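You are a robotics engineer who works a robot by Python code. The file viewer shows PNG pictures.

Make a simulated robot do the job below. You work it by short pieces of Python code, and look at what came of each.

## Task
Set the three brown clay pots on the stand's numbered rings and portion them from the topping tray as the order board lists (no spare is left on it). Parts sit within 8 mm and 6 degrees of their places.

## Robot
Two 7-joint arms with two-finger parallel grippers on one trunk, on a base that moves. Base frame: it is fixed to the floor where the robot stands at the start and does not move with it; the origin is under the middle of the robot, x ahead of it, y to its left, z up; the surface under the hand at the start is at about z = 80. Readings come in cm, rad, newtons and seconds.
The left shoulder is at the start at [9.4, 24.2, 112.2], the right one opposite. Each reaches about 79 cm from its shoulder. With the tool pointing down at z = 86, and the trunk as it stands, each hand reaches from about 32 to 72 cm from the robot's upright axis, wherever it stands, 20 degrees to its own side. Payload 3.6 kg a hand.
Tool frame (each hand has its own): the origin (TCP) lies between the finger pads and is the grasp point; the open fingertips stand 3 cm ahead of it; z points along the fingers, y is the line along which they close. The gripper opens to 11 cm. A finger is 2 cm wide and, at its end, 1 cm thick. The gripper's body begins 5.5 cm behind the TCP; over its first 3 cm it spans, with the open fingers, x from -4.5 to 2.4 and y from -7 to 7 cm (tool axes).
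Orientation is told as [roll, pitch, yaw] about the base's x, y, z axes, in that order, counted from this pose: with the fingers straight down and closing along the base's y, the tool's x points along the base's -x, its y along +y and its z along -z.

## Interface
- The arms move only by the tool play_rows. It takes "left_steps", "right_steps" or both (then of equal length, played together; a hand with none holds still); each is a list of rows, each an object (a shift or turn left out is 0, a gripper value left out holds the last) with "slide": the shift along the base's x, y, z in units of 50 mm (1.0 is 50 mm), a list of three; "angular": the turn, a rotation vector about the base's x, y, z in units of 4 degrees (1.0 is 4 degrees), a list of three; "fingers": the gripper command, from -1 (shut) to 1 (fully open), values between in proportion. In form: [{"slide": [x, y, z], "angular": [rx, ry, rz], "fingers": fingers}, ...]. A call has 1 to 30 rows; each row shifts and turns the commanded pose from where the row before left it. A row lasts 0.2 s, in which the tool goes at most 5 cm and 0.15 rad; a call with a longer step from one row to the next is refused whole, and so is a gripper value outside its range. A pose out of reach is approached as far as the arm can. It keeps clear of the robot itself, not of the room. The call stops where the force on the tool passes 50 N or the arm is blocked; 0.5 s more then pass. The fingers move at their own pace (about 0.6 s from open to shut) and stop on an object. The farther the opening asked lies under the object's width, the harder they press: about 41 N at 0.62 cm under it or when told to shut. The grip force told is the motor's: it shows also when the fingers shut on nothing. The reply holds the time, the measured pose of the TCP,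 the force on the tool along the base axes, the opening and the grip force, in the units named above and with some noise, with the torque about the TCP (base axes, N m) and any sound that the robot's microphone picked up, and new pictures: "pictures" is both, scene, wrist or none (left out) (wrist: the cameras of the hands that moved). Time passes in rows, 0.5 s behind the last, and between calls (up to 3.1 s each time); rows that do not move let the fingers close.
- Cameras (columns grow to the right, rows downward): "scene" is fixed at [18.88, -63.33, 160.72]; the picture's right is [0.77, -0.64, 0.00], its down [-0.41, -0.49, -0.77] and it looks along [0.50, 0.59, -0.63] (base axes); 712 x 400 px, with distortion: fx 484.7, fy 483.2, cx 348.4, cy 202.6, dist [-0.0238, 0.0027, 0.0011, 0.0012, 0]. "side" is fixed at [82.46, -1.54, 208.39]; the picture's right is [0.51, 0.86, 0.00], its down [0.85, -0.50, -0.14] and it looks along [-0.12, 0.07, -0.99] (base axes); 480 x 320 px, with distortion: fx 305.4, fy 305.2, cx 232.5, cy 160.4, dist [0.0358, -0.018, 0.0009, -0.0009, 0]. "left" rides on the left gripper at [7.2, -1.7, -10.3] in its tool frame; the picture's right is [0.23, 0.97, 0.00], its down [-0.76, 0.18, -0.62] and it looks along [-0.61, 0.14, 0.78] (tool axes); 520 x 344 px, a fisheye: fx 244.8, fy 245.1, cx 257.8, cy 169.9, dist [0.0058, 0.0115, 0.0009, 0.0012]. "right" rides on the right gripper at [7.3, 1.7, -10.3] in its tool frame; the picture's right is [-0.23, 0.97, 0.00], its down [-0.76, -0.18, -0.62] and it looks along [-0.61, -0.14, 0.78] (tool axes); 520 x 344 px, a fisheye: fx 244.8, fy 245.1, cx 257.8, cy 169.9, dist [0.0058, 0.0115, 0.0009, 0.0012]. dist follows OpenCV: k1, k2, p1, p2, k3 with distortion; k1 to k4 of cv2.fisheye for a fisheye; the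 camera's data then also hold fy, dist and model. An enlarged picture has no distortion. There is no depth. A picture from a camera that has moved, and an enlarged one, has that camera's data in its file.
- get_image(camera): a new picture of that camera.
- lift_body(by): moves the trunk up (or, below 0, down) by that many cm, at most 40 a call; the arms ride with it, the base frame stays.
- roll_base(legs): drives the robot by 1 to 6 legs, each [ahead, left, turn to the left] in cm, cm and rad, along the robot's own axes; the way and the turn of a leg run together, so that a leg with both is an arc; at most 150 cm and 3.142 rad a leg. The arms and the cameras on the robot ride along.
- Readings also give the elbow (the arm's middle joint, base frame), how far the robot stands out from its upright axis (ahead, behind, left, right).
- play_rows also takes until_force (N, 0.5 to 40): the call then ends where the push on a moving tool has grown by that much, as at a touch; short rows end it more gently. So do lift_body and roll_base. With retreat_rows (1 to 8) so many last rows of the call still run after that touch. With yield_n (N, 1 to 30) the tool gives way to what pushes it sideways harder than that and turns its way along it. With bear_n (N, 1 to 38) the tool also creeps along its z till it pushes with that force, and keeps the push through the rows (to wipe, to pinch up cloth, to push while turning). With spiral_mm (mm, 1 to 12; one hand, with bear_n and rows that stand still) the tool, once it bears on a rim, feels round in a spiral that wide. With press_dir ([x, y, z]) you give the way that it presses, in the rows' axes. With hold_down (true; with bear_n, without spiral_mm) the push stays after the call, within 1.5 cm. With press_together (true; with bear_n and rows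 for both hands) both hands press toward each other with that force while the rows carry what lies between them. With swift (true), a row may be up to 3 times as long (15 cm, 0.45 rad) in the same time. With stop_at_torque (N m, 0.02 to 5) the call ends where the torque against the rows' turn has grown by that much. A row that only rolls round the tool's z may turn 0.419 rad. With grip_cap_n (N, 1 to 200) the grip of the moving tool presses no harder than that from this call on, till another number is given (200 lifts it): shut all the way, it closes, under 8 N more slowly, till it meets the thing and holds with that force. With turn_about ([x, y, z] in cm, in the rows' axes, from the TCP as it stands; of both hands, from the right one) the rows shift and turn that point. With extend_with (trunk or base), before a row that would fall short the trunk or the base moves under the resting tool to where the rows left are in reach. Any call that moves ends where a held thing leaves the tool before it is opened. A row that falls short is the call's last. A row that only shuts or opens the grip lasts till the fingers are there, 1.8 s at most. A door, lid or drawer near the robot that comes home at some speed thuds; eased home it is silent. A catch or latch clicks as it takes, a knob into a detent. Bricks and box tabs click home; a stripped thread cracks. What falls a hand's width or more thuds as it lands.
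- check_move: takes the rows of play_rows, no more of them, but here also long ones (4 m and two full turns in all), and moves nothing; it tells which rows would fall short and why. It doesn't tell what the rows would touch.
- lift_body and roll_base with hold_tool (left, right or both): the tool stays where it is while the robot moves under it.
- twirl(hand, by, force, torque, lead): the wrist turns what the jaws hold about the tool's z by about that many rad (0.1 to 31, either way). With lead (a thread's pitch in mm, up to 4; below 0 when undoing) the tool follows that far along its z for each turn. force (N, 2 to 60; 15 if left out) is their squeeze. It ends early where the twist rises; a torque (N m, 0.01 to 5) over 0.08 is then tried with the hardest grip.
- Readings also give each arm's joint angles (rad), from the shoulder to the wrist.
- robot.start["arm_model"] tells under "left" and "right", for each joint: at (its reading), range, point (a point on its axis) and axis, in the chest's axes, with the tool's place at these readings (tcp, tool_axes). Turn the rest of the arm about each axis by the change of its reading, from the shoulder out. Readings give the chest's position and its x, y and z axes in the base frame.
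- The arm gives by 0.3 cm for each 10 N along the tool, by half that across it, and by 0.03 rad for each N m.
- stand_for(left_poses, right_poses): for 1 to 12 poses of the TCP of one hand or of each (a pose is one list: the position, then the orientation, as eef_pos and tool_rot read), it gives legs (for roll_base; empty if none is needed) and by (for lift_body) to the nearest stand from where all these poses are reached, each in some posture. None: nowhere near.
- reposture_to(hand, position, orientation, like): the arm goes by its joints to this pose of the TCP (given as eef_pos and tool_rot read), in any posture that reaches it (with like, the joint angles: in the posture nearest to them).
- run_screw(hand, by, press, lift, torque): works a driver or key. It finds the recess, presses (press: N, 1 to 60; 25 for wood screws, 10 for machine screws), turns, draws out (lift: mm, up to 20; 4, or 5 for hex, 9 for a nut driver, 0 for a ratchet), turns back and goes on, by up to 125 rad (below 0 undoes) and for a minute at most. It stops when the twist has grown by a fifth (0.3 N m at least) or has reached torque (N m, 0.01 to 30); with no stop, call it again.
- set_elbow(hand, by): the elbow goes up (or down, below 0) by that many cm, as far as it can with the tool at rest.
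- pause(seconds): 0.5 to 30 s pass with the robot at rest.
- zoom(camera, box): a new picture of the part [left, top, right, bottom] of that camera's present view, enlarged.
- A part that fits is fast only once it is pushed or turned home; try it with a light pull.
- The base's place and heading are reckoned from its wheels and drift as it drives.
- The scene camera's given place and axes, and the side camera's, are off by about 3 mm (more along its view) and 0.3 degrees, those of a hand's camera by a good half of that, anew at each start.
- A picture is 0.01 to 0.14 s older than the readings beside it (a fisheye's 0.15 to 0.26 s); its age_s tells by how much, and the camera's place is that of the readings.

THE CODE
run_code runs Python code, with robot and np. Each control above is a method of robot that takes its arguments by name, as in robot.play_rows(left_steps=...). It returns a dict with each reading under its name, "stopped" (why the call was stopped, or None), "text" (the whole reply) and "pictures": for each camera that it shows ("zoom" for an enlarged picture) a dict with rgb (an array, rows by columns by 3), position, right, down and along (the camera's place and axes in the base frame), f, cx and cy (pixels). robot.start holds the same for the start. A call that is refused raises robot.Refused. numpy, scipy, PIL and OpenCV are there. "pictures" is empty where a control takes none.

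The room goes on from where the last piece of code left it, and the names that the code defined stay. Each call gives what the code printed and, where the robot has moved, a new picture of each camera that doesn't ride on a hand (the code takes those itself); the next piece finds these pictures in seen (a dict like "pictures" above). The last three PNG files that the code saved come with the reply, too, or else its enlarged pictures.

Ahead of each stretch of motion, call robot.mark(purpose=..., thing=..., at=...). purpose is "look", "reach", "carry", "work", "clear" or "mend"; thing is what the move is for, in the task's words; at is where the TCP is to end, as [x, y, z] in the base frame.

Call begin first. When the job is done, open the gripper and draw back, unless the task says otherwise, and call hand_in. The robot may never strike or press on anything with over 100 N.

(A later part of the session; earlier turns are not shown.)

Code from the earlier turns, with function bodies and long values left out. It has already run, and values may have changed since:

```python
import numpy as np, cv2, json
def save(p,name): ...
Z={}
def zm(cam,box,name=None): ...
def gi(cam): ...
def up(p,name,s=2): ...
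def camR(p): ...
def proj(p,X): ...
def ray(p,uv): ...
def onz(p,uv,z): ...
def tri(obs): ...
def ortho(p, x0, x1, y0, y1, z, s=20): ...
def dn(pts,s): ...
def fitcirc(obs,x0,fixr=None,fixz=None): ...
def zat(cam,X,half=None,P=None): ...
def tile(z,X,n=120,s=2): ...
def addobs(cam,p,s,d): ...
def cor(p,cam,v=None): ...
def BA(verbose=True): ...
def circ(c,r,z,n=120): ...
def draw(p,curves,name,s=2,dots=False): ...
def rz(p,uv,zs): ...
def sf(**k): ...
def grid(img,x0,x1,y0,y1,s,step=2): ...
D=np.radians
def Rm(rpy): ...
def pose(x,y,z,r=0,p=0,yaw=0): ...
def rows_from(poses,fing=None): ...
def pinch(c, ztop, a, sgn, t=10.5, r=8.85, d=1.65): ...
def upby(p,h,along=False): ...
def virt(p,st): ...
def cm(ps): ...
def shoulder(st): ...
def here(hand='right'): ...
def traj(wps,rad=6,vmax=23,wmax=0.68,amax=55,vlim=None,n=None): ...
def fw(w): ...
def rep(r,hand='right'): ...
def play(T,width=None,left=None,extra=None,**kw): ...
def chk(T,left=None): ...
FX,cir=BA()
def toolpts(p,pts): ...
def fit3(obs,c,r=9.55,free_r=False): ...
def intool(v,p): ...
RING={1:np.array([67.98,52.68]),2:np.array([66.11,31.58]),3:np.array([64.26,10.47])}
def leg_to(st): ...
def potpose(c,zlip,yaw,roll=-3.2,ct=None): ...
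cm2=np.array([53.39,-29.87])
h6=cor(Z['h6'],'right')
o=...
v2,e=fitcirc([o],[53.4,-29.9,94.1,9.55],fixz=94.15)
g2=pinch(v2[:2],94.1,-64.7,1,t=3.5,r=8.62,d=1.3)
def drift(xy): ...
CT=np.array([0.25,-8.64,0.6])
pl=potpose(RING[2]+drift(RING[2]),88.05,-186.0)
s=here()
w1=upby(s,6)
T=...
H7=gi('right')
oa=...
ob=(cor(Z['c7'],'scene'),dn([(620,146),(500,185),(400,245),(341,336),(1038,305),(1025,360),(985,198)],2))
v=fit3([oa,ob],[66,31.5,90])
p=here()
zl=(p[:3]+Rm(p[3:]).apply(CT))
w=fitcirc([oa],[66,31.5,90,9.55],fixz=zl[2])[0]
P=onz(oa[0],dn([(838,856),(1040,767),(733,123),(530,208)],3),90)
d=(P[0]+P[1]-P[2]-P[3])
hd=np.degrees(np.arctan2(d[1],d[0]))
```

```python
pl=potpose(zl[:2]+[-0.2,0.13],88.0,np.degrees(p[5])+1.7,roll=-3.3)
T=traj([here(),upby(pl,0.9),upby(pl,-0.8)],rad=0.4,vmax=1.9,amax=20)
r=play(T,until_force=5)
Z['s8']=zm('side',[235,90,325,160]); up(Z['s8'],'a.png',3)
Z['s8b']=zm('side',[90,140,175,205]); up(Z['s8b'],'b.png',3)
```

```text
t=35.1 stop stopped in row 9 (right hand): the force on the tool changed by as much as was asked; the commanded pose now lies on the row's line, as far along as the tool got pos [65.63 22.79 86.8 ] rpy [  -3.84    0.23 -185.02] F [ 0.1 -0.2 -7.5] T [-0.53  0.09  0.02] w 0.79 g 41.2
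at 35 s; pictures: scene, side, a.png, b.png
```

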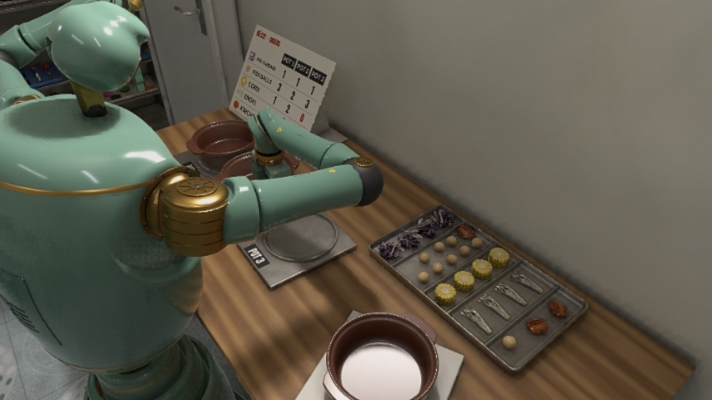

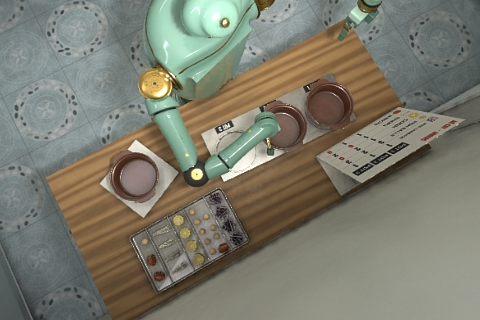

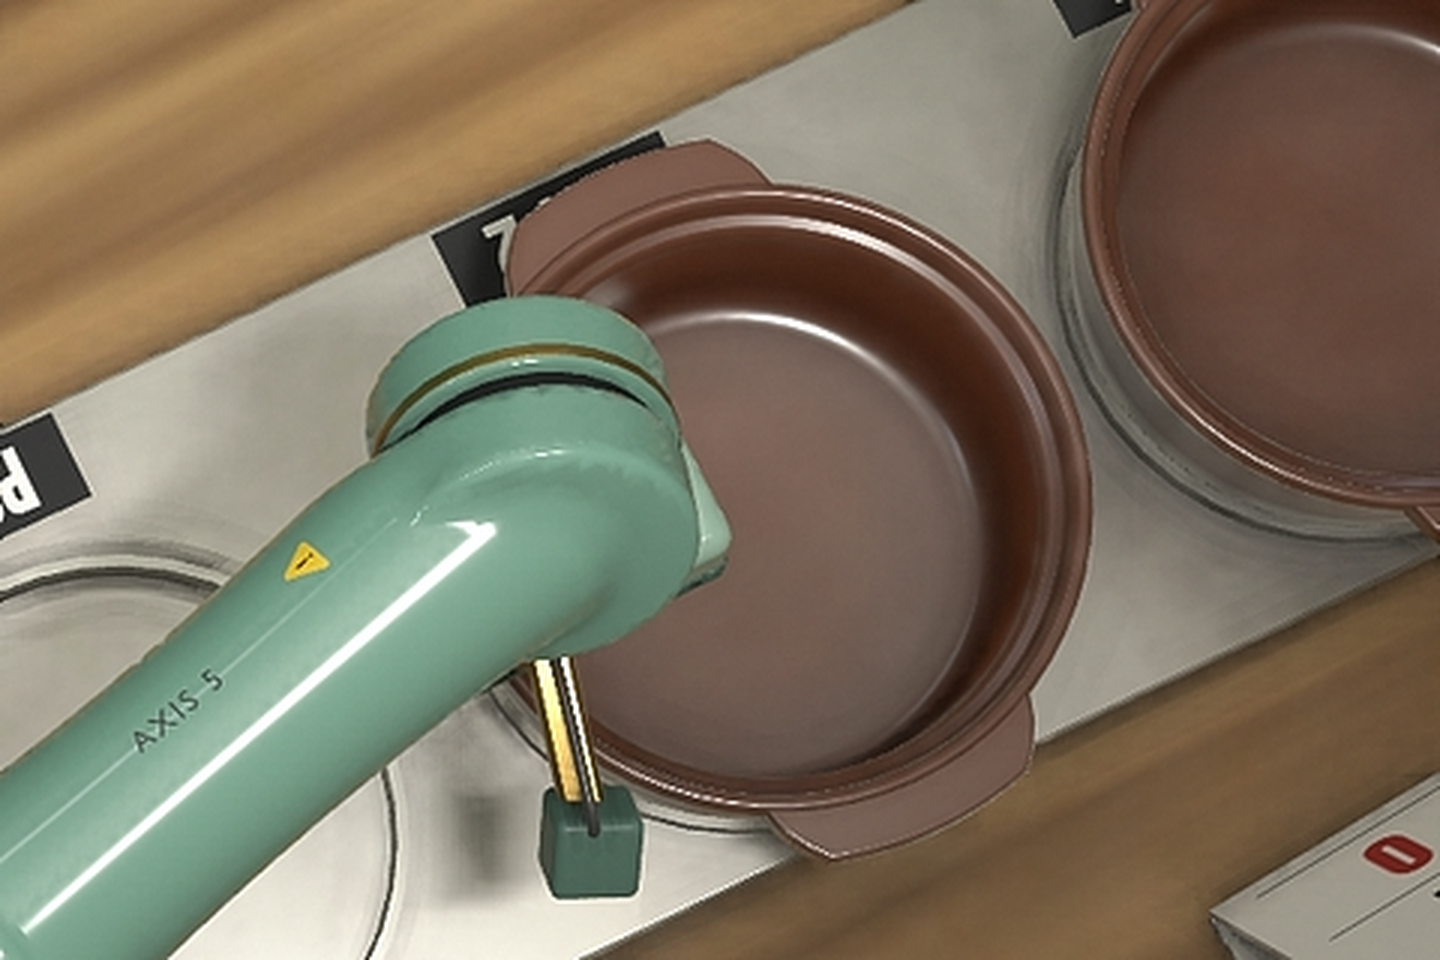

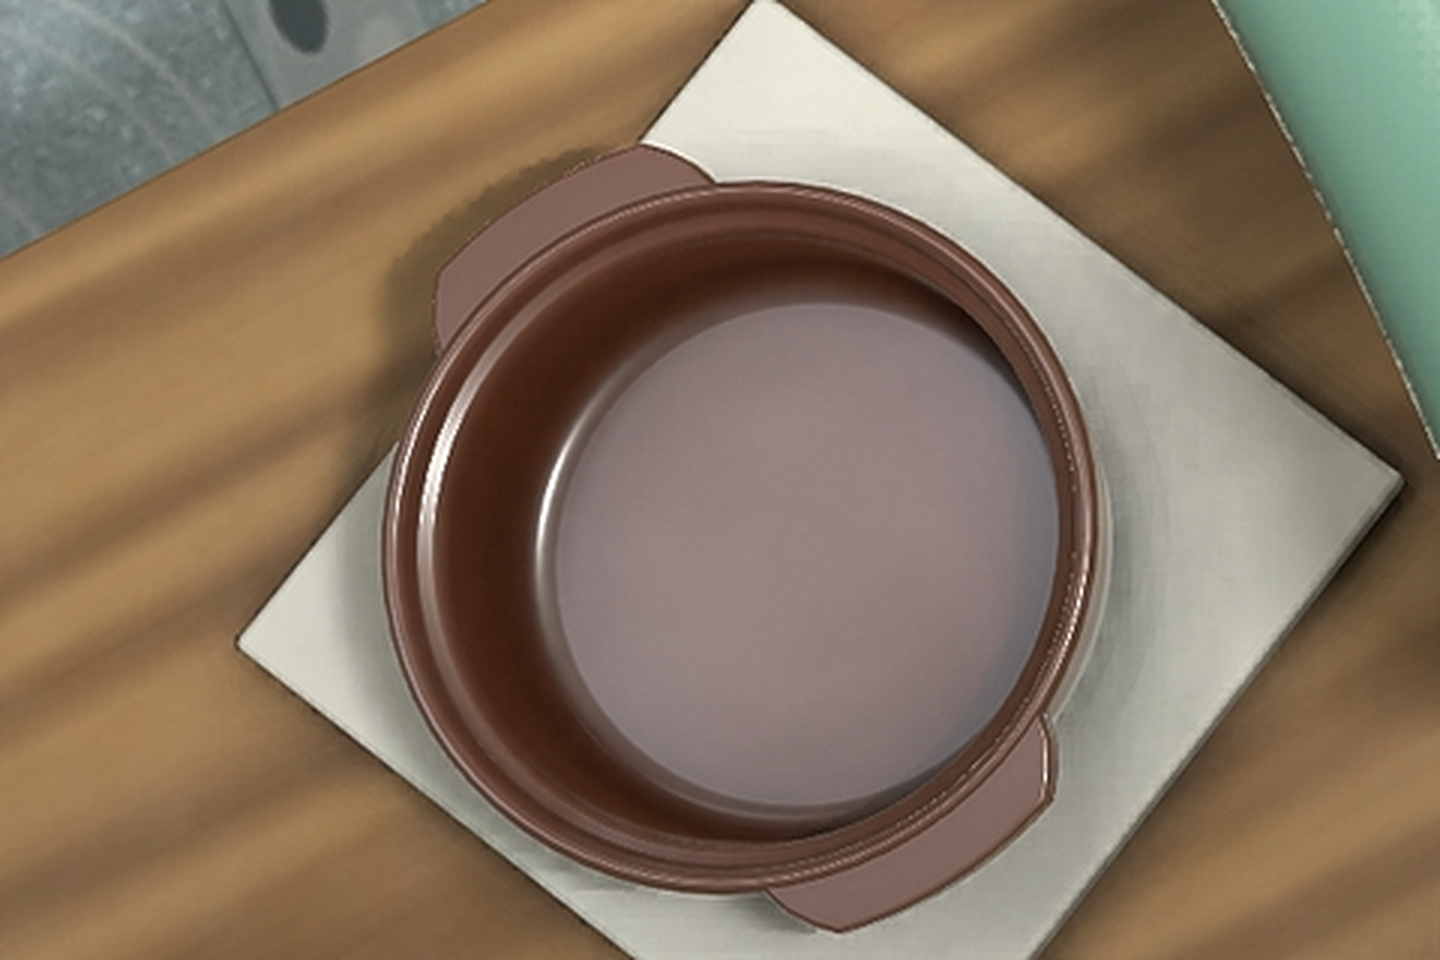

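```python
oa=(cor(Z['s8'],'side'),dn([(773,183),(880,206),(980,270),(1058,372),(1092,495),(1075,610),(1027,696),(768,813),(680,802),(596,762),(512,675),(514,297)],3))
w=fitcirc([oa],[66,31.5,88,9.55],fixz=88.05)[0]; print('pot2',w,RING[2])
POT={1:np.array([67.87,52.6]),2:w[:2].copy()}
ob=(cor(Z['s8b'],'side'),dn([(716,181),(850,195),(970,262),(1065,385),(1098,540),(1042,712),(763,890),(640,875),(520,815),(425,705),(382,540),(438,355)],3))
w3=fitcirc([ob],[53,-30,88,9.55],fixz=88.05)[0]; print('low',w3)
P=onz(ob[0],dn([(840,932),(1054,800),(644,145),(440,272)],3),87.9); d=(P[0]+P[1]-P[2]-P[3]); hd3=np.degrees(np.arctan2(d[1],d[0])); print('handle',hd3,P.mean(0))
g3=pinch(w3[:2]+[-0.3,-0.17],88.05,hd3-90,1,t=3.5,r=8.62,d=1.3); pre3=upby(g3,8,True)
s=here(); w1=upby(s,8.5,True)
T=traj([s,w1,pose(67,-8,95.5,-3.5,0,-181),pre3,g3],rad=[(3.2,7),16,(6,2.8)],vlim=lambda p: 11 if (p[2]<92.5 and p[1]<-30) else 23)
print(len(T),chk(T)); print(T[-9:,:3])
if np.linalg.norm(w[:2]-RING[2])<0.45:
    robot.mark(purpose='clear',thing='pot on ring POT 2',at=[float(v) for v in w1[:3]])
    r=robot.play_rows(right_steps=[{'fingers':fw(3.8)}]); rep(r)
    robot.mark(purpose='reach',thing='third brown clay pot',at=[float(v) for v in g3[:3]])
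    r=play(T)
    Z['h9']=zm('right',[100,0,380,200]); up(Z['h9'],'a.png',2)
```

```text
pot2 [66.09 31.51 88.    9.48] [66.11 31.58]
low [ 53.29 -29.68 195.44   9.45]
handle 2.8642103965278003 [ 53.37 -29.7   87.9 ]
21 True
[[ 61.55 -20.34  95.19]
 [ 59.75 -24.55  95.09]
 [ 57.91 -28.75  94.99]
 [ 56.08 -32.94  94.88]
 [ 54.27 -37.03  94.3 ]
 [ 53.45 -38.78  92.21]
 [ 53.43 -38.66  90.02]
 [ 53.43 -38.53  87.84]
 [ 53.42 -38.46  86.75]]
t=36.2 stop None pos [65.44 22.89 87.  ] rpy [  -3.44   -0.06 -184.96] F [0.6 0.6 1.2] T [ 0.03  0.02 -0.03] w 3.78 g 0.1
t=40.5 stop None pos [ 53.22 -38.29  86.73] rpy [  -2.98   -0.11 -176.81] F [0.2 0.3 0.4] T [ 0.02  0.03 -0.01] w 3.78 g 0.1
at 40 s; pictures: scene, side, a.png
```

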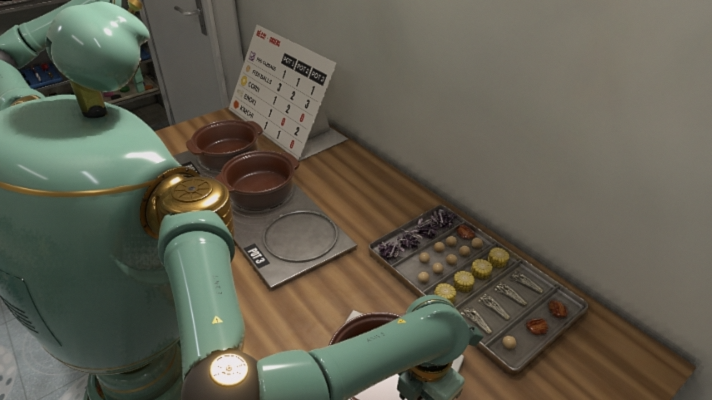

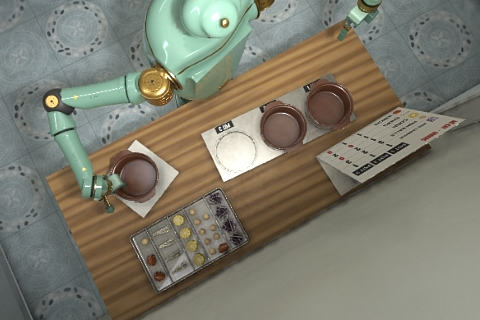

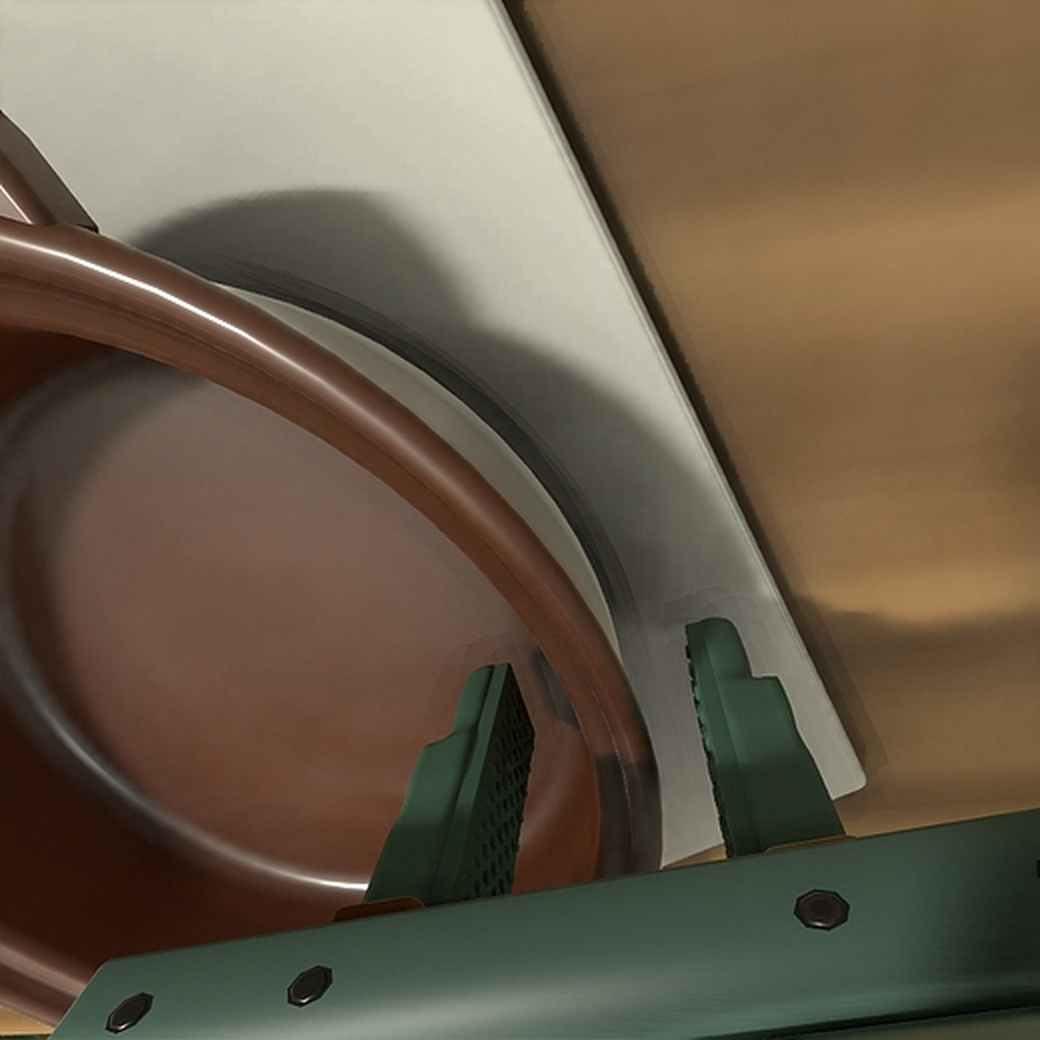

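```python
r=robot.play_rows(right_steps=[{'fingers':-1.0},{}]); rep(r)
pl=potpose(RING[3]+drift(RING[3]),88.05,-185.3,roll=-3.4)
s=here(); w1=upby(s,5.5); w1[3]=D(-3.4)
T=traj([s,w1,upby(pl,5.5),upby(pl,2.0)],rad=[(3,6),(7,2.5)],vmax=18,wmax=.55,amax=28,vlim=lambda p: 8 if p[2]<90.5 else 18)
print(len(T),chk(T))
if 0.6<r['right_width']<1.0:
    robot.mark(purpose='carry',thing='third brown clay pot to ring POT 3',at=[float(v) for v in pl[:3]])
    r=play(T); print(r['right_elbow'])
    Z['s10']=zm('side',[190,113,280,183]); up(Z['s10'],'a.png',3)
    Z['c10']=zm('scene',[240,165,360,260]); up(Z['c10'],'b.png',2)
    H10=gi('right'); up(H10,'c.png',3)
```

```text
t=41.2 stop None pos [ 53.27 -38.23  86.8 ] rpy [  -4.01   -0.11 -177.5 ] F [2.8 1.4 1.2] T [ 0.58  0.1  -0.36] w 0.77 g 41.3
19 True
t=45.5 stop None pos [63.72  1.61 88.92] rpy [  -1.89   -0.06 -184.56] F [-0.3 -1.1 -8.6] T [-0.67  0.06 -0.05] w 0.76 g 40.8
[58.05, -27.42, 110.98]
at 45 s; pictures: scene, side, a.png, b.png, c.png
```

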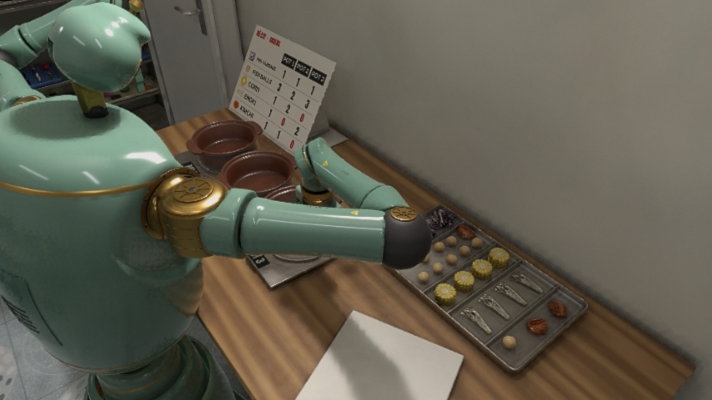

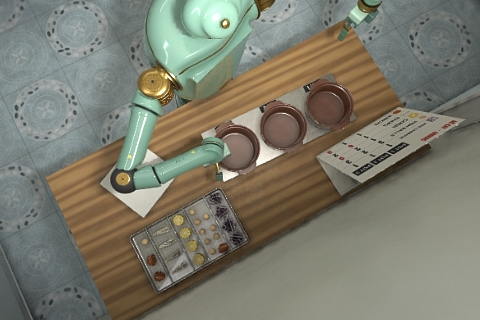

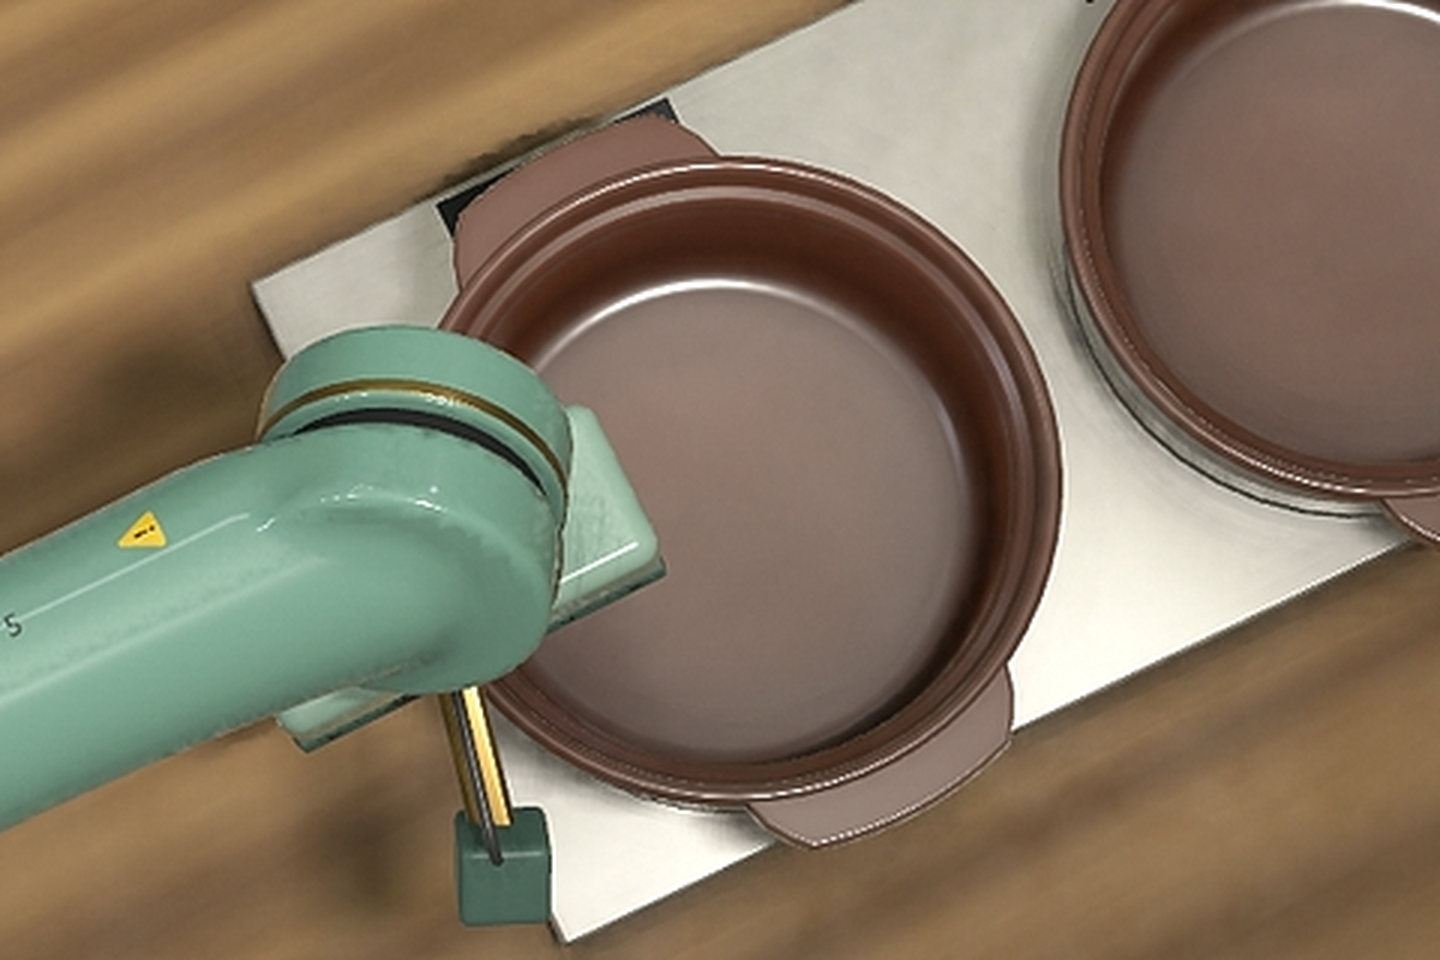

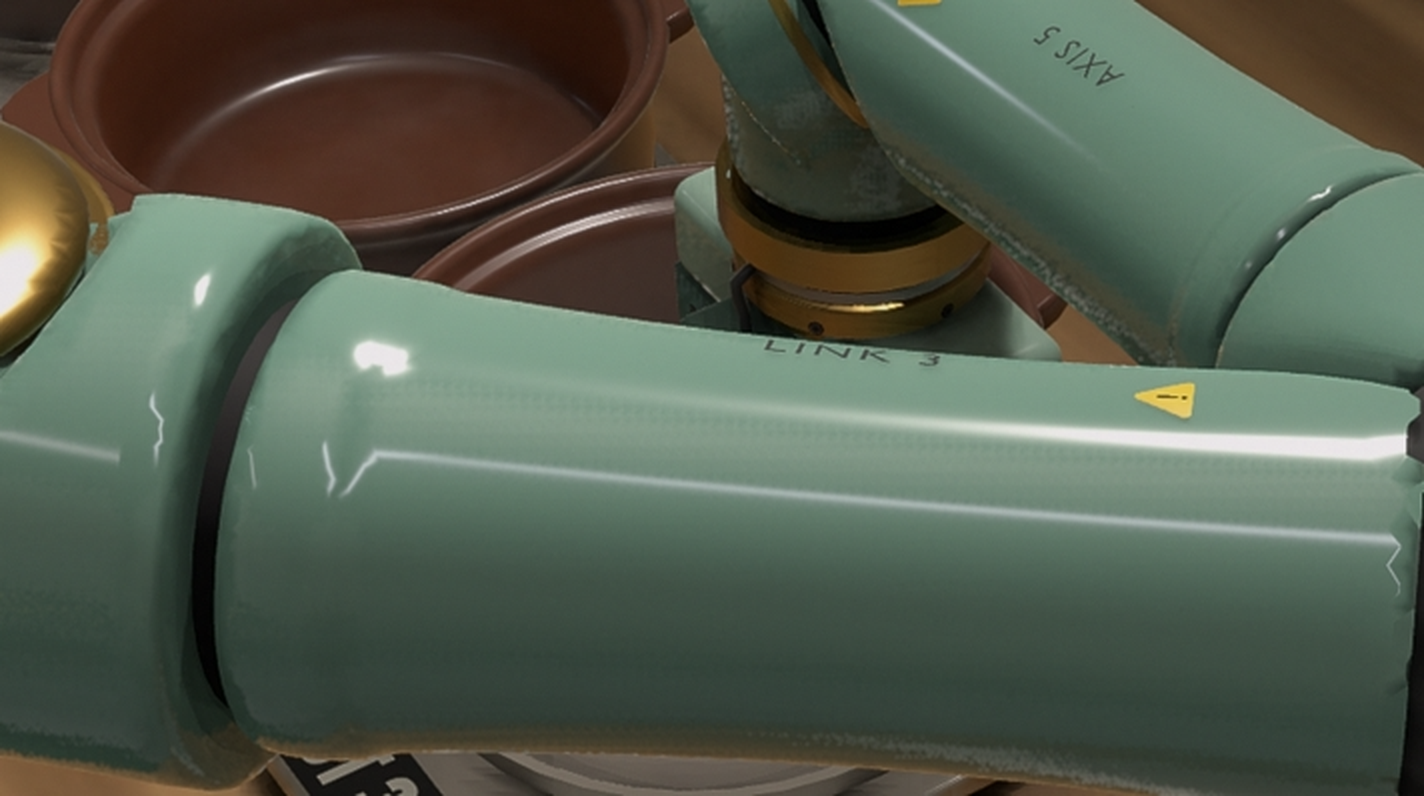

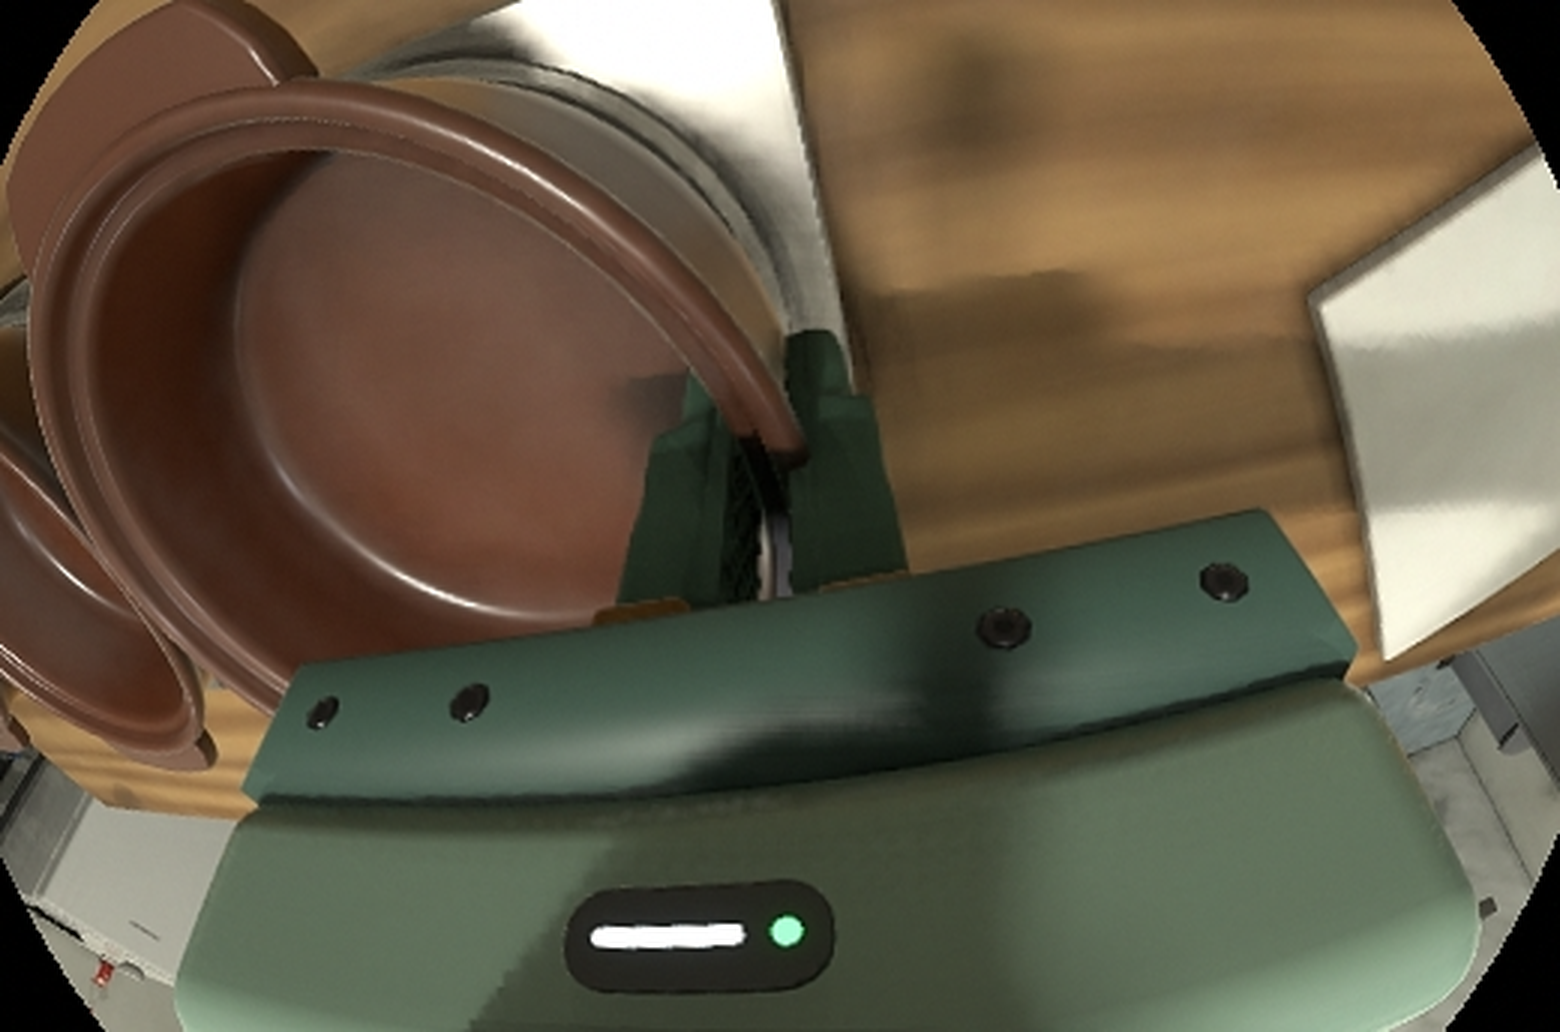

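```python
oa=(cor(Z['s10'],'side'),dn([(720,155),(840,176),(950,243),(1030,350),(1062,480),(1048,580),(1005,665),(745,806),(660,798),(570,763),(490,700),(459,295)],3))
p=here(); zl=(p[:3]+Rm(p[3:]).apply(CT)); print('pred',zl)
w=fitcirc([oa],[64,10.5,90,9.55],fixz=zl[2])[0]; print(w,RING[3])
P=onz(oa[0],dn([(812,849),(1011,746),(657,113),(459,212)],3),89.7); d=(P[0]+P[1]-P[2]-P[3]); hd=np.degrees(np.arctan2(d[1],d[0])); print('handle',hd,P.mean(0))
corr=RING[3]-w[:2]; print(corr)
if np.linalg.norm(corr)<0.8:
    pl=potpose(zl[:2]+corr,88.0,np.degrees(p[5])+(-5.1-hd),roll=-3.3)
    T=traj([here(),upby(pl,0.9),upby(pl,-0.8)],rad=0.4,vmax=1.9,amax=20)
    r=play(T,until_force=5)
    Z['s11']=zm('side',[190,113,280,183]); up(Z['s11'],'a.png',3)
    Z['cab_side']=zm('side',[200,183,245,225]); up(Z['cab_side'],'b.png',3)
    Z['h11']=zm('right',[230,0,350,20]); up(Z['h11'],'c.png',2)
```

```text
pred [64.16 10.22 89.8 ]
[64.24 10.29 90.    9.47] [64.26 10.47]
handle -1.9058713729340553 [64.22 10.36 89.7 ]
[0.02 0.18]
t=47.7 stop stopped in row 9 (right hand): the force on the tool changed by as much as was asked; the commanded pose now lies on the row's line, as far along as the tool got pos [63.25  1.81 86.75] rpy [  -4.07   -0.11 -187.6 ] F [ 0.1  0.6 -8.4] T [-0.72  0.09  0.02] w 0.76 g 40.6
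at 48 s; pictures: scene, side, a.png, b.png, c.png
```

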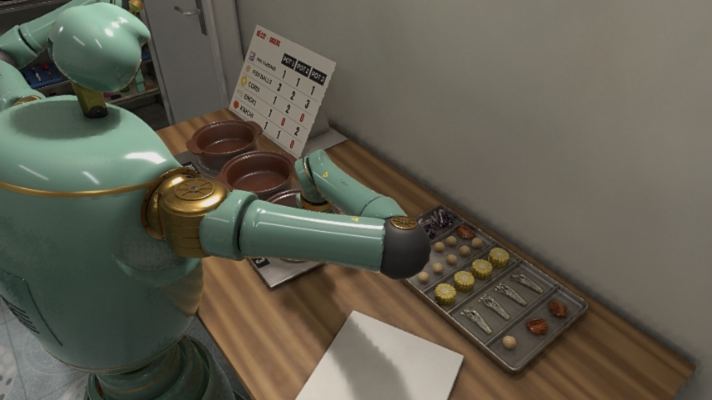

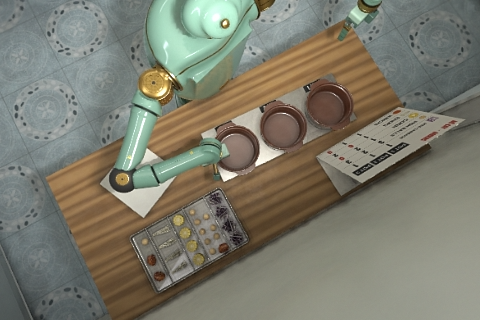

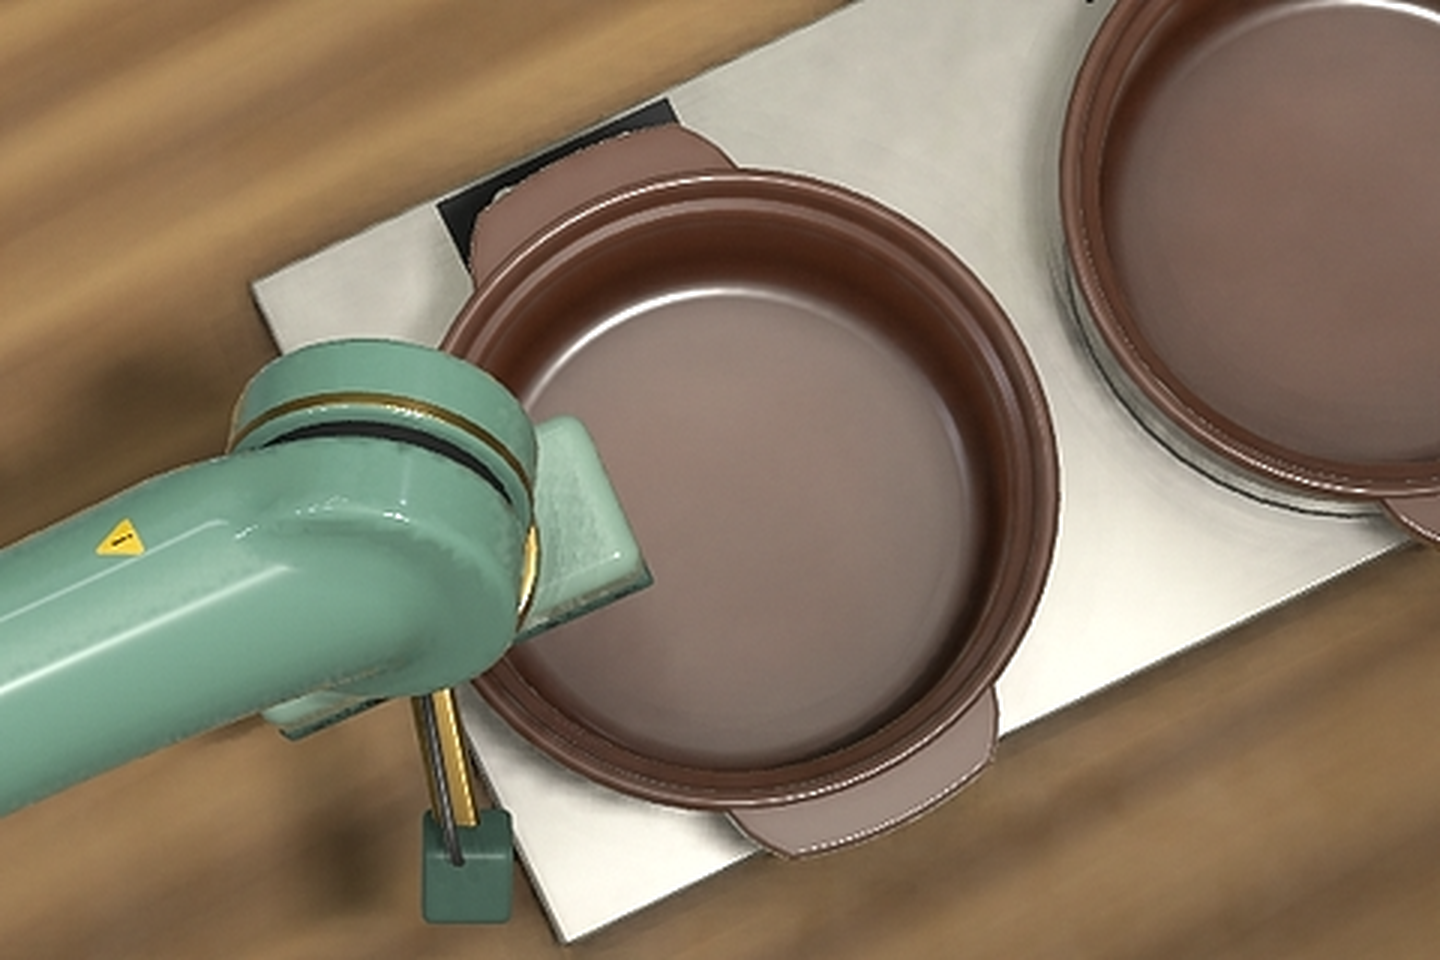

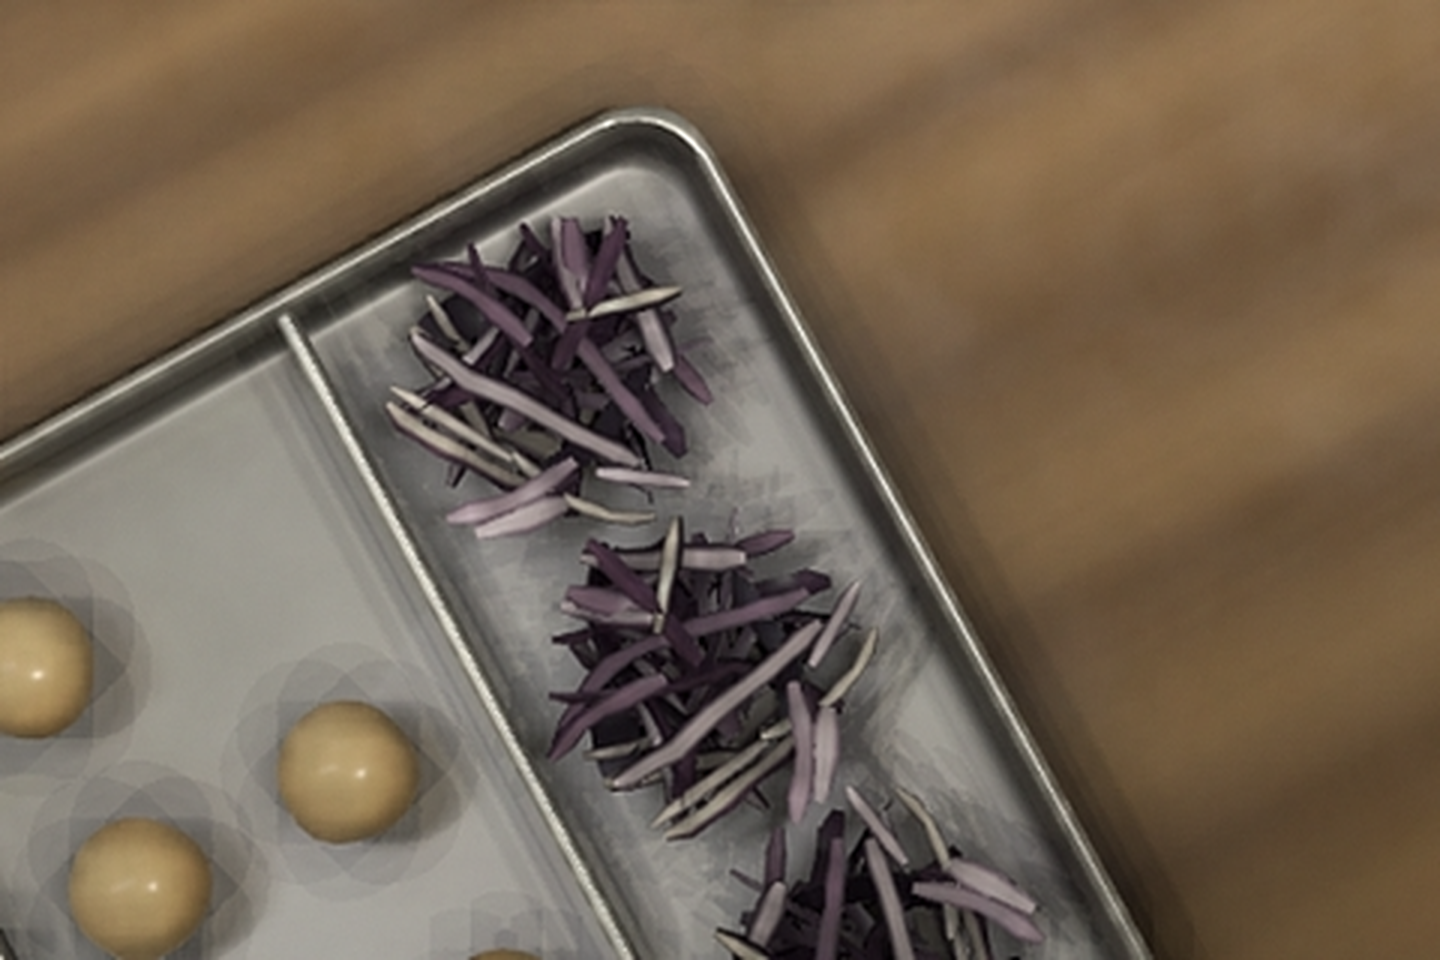

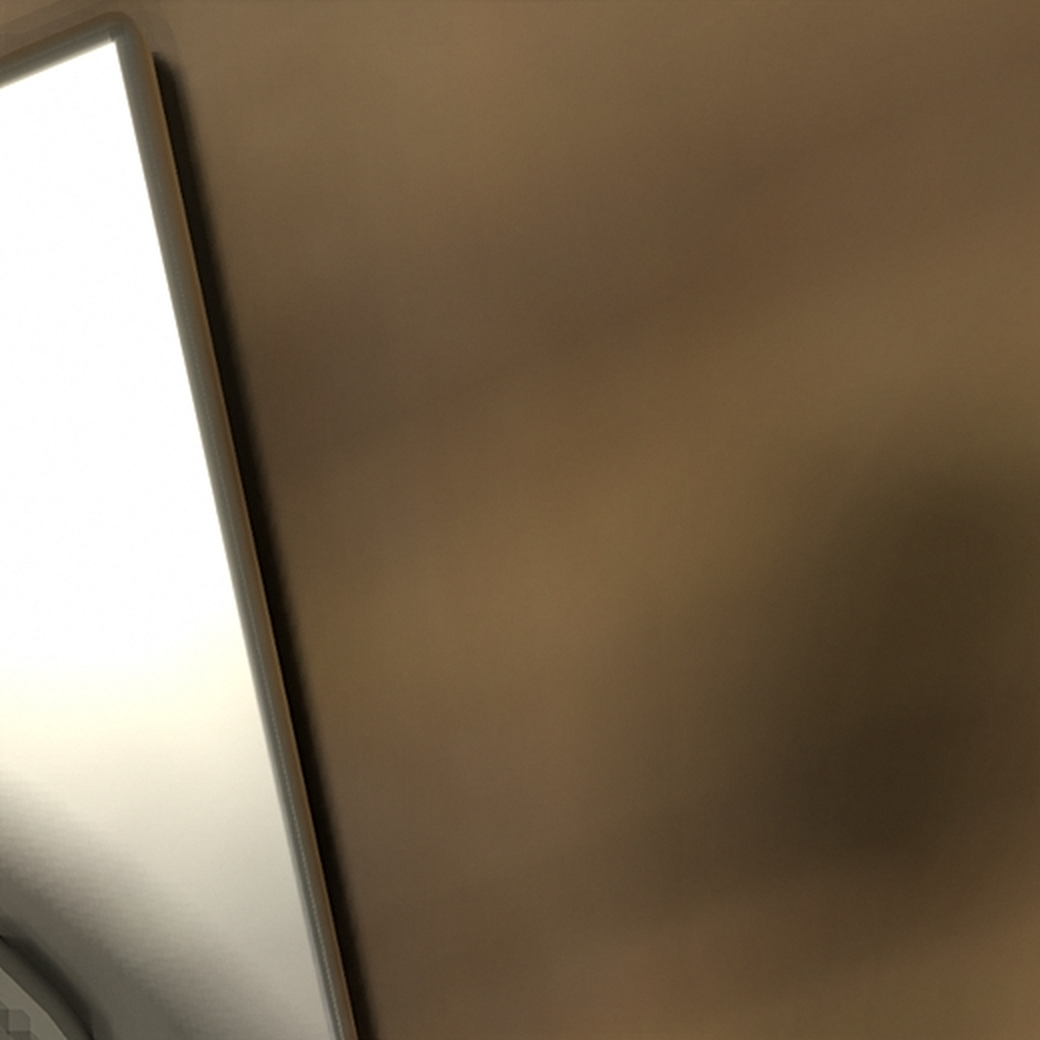

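```python
oa=(cor(Z['s11'],'side'),dn([(740,167),(850,190),(950,252),(1030,362),(1060,490),(1042,595),(994,683),(727,810),(640,799),(550,758),(480,698),(473,286)],3))
w=fitcirc([oa],[64,10.5,88,9.55],fixz=88.05)[0]; print('pot3',w,RING[3]); POT[3]=w[:2].copy()
A=cor(Z['cab_side'],'side'); B=cor(Z['ring_scene'],'scene')
for a,b in [((415,335),(1243,634)),((640,462),(1302,503)),((568,316),(1197,557)),((680,291),(1158,497)),((577,462),(1310,545)),((447,518),(1385,600)),((665,440),(1280,497)),((415,270),(1178,643)),((390,405),(1290,657))]:
    print(tri([(A,dn(a,3)),(B,dn(b,2))]))
Ts=cor(Z['tray_side'],'side'); Tc=cor(Z['tray_scene'],'scene')
print('divider ends',tri([(Ts,dn((574,862),3)),(Tc,dn((1052,385),2))]),tri([(Ts,dn((331,384),3)),(Tc,dn((731,640),2))]),tri([(Ts,dn((331,384),3)),(cor(Z['h1t'],'right'),dn((168,413),2))]))
print('rim corner',tri([(Ts,dn((196,465),3)),(Tc,dn((862,748),2)),(cor(Z['h1t'],'right'),dn((385,668),2))]),tri([(A,dn((665,115),3)),(B,dn((1020,540),2))]))
print('enoki tail',tri([(Ts,dn((396,440),3)),(Tc,dn((755,582),2))]),tri([(Ts,dn((396,440),3)),(cor(Z['h1t'],'right'),dn((295,112),2))]))
OA=ortho(cor(Z['trayA'],'side'),72,102,-30,-1,81.5,36); OB=ortho(cor(Z['trayB'],'side'),72,102,-48,-19,81.2,36)
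grid(OA,72,102,-30,-1,36,1).save('a.png'); grid(OB,72,102,-48,-19,36,1).save('b.png')
Z['eno_scene']=zm('scene',[445,260,580,350]); up(Z['eno_scene'],'c.png',2)
```

```text
pot3 [64.16 10.32 88.    9.55] [64.26 10.47]
(array([75.35, -8.87, 82.44]), [0.0, 0.0])
(array([79.33, -6.56, 82.17]), [0.01, 0.01])
(array([76.42, -6.35, 82.17]), [0.02, 0.02])
(array([77.05, -4.4 , 82.15]), [0.01, 0.01])
(array([78.73, -7.51, 81.97]), [0.03, 0.03])
(array([ 78.45, -10.01,  82.37]), [0.02, 0.02])
(array([79.22, -5.99, 82.  ]), [0.01, 0.01])
(array([74.25, -8.21, 82.35]), [0.12, 0.12])
(array([76.07, -9.8 , 81.99]), [0.14, 0.14])
divider ends (array([ 97.28, -37.99,  80.92]), [0.01, 0.01]) (array([ 73.07, -37.29,  81.54]), [0.06, 0.06]) (array([ 73.02, -37.19,  81.65]), [0.03, 0.03])
rim corner (array([ 73.  , -44.09,  81.62]), [0.22, 0.02, 0.22]) (array([74.18, -3.06, 81.63]), [0.0, 0.0])
enoki tail (array([ 76.74, -35.97,  81.03]), [0.03, 0.03]) (array([ 76.75, -35.97,  81.06]), [0.03, 0.03])
at 48 s; pictures: a.png, b.png, c.png
```

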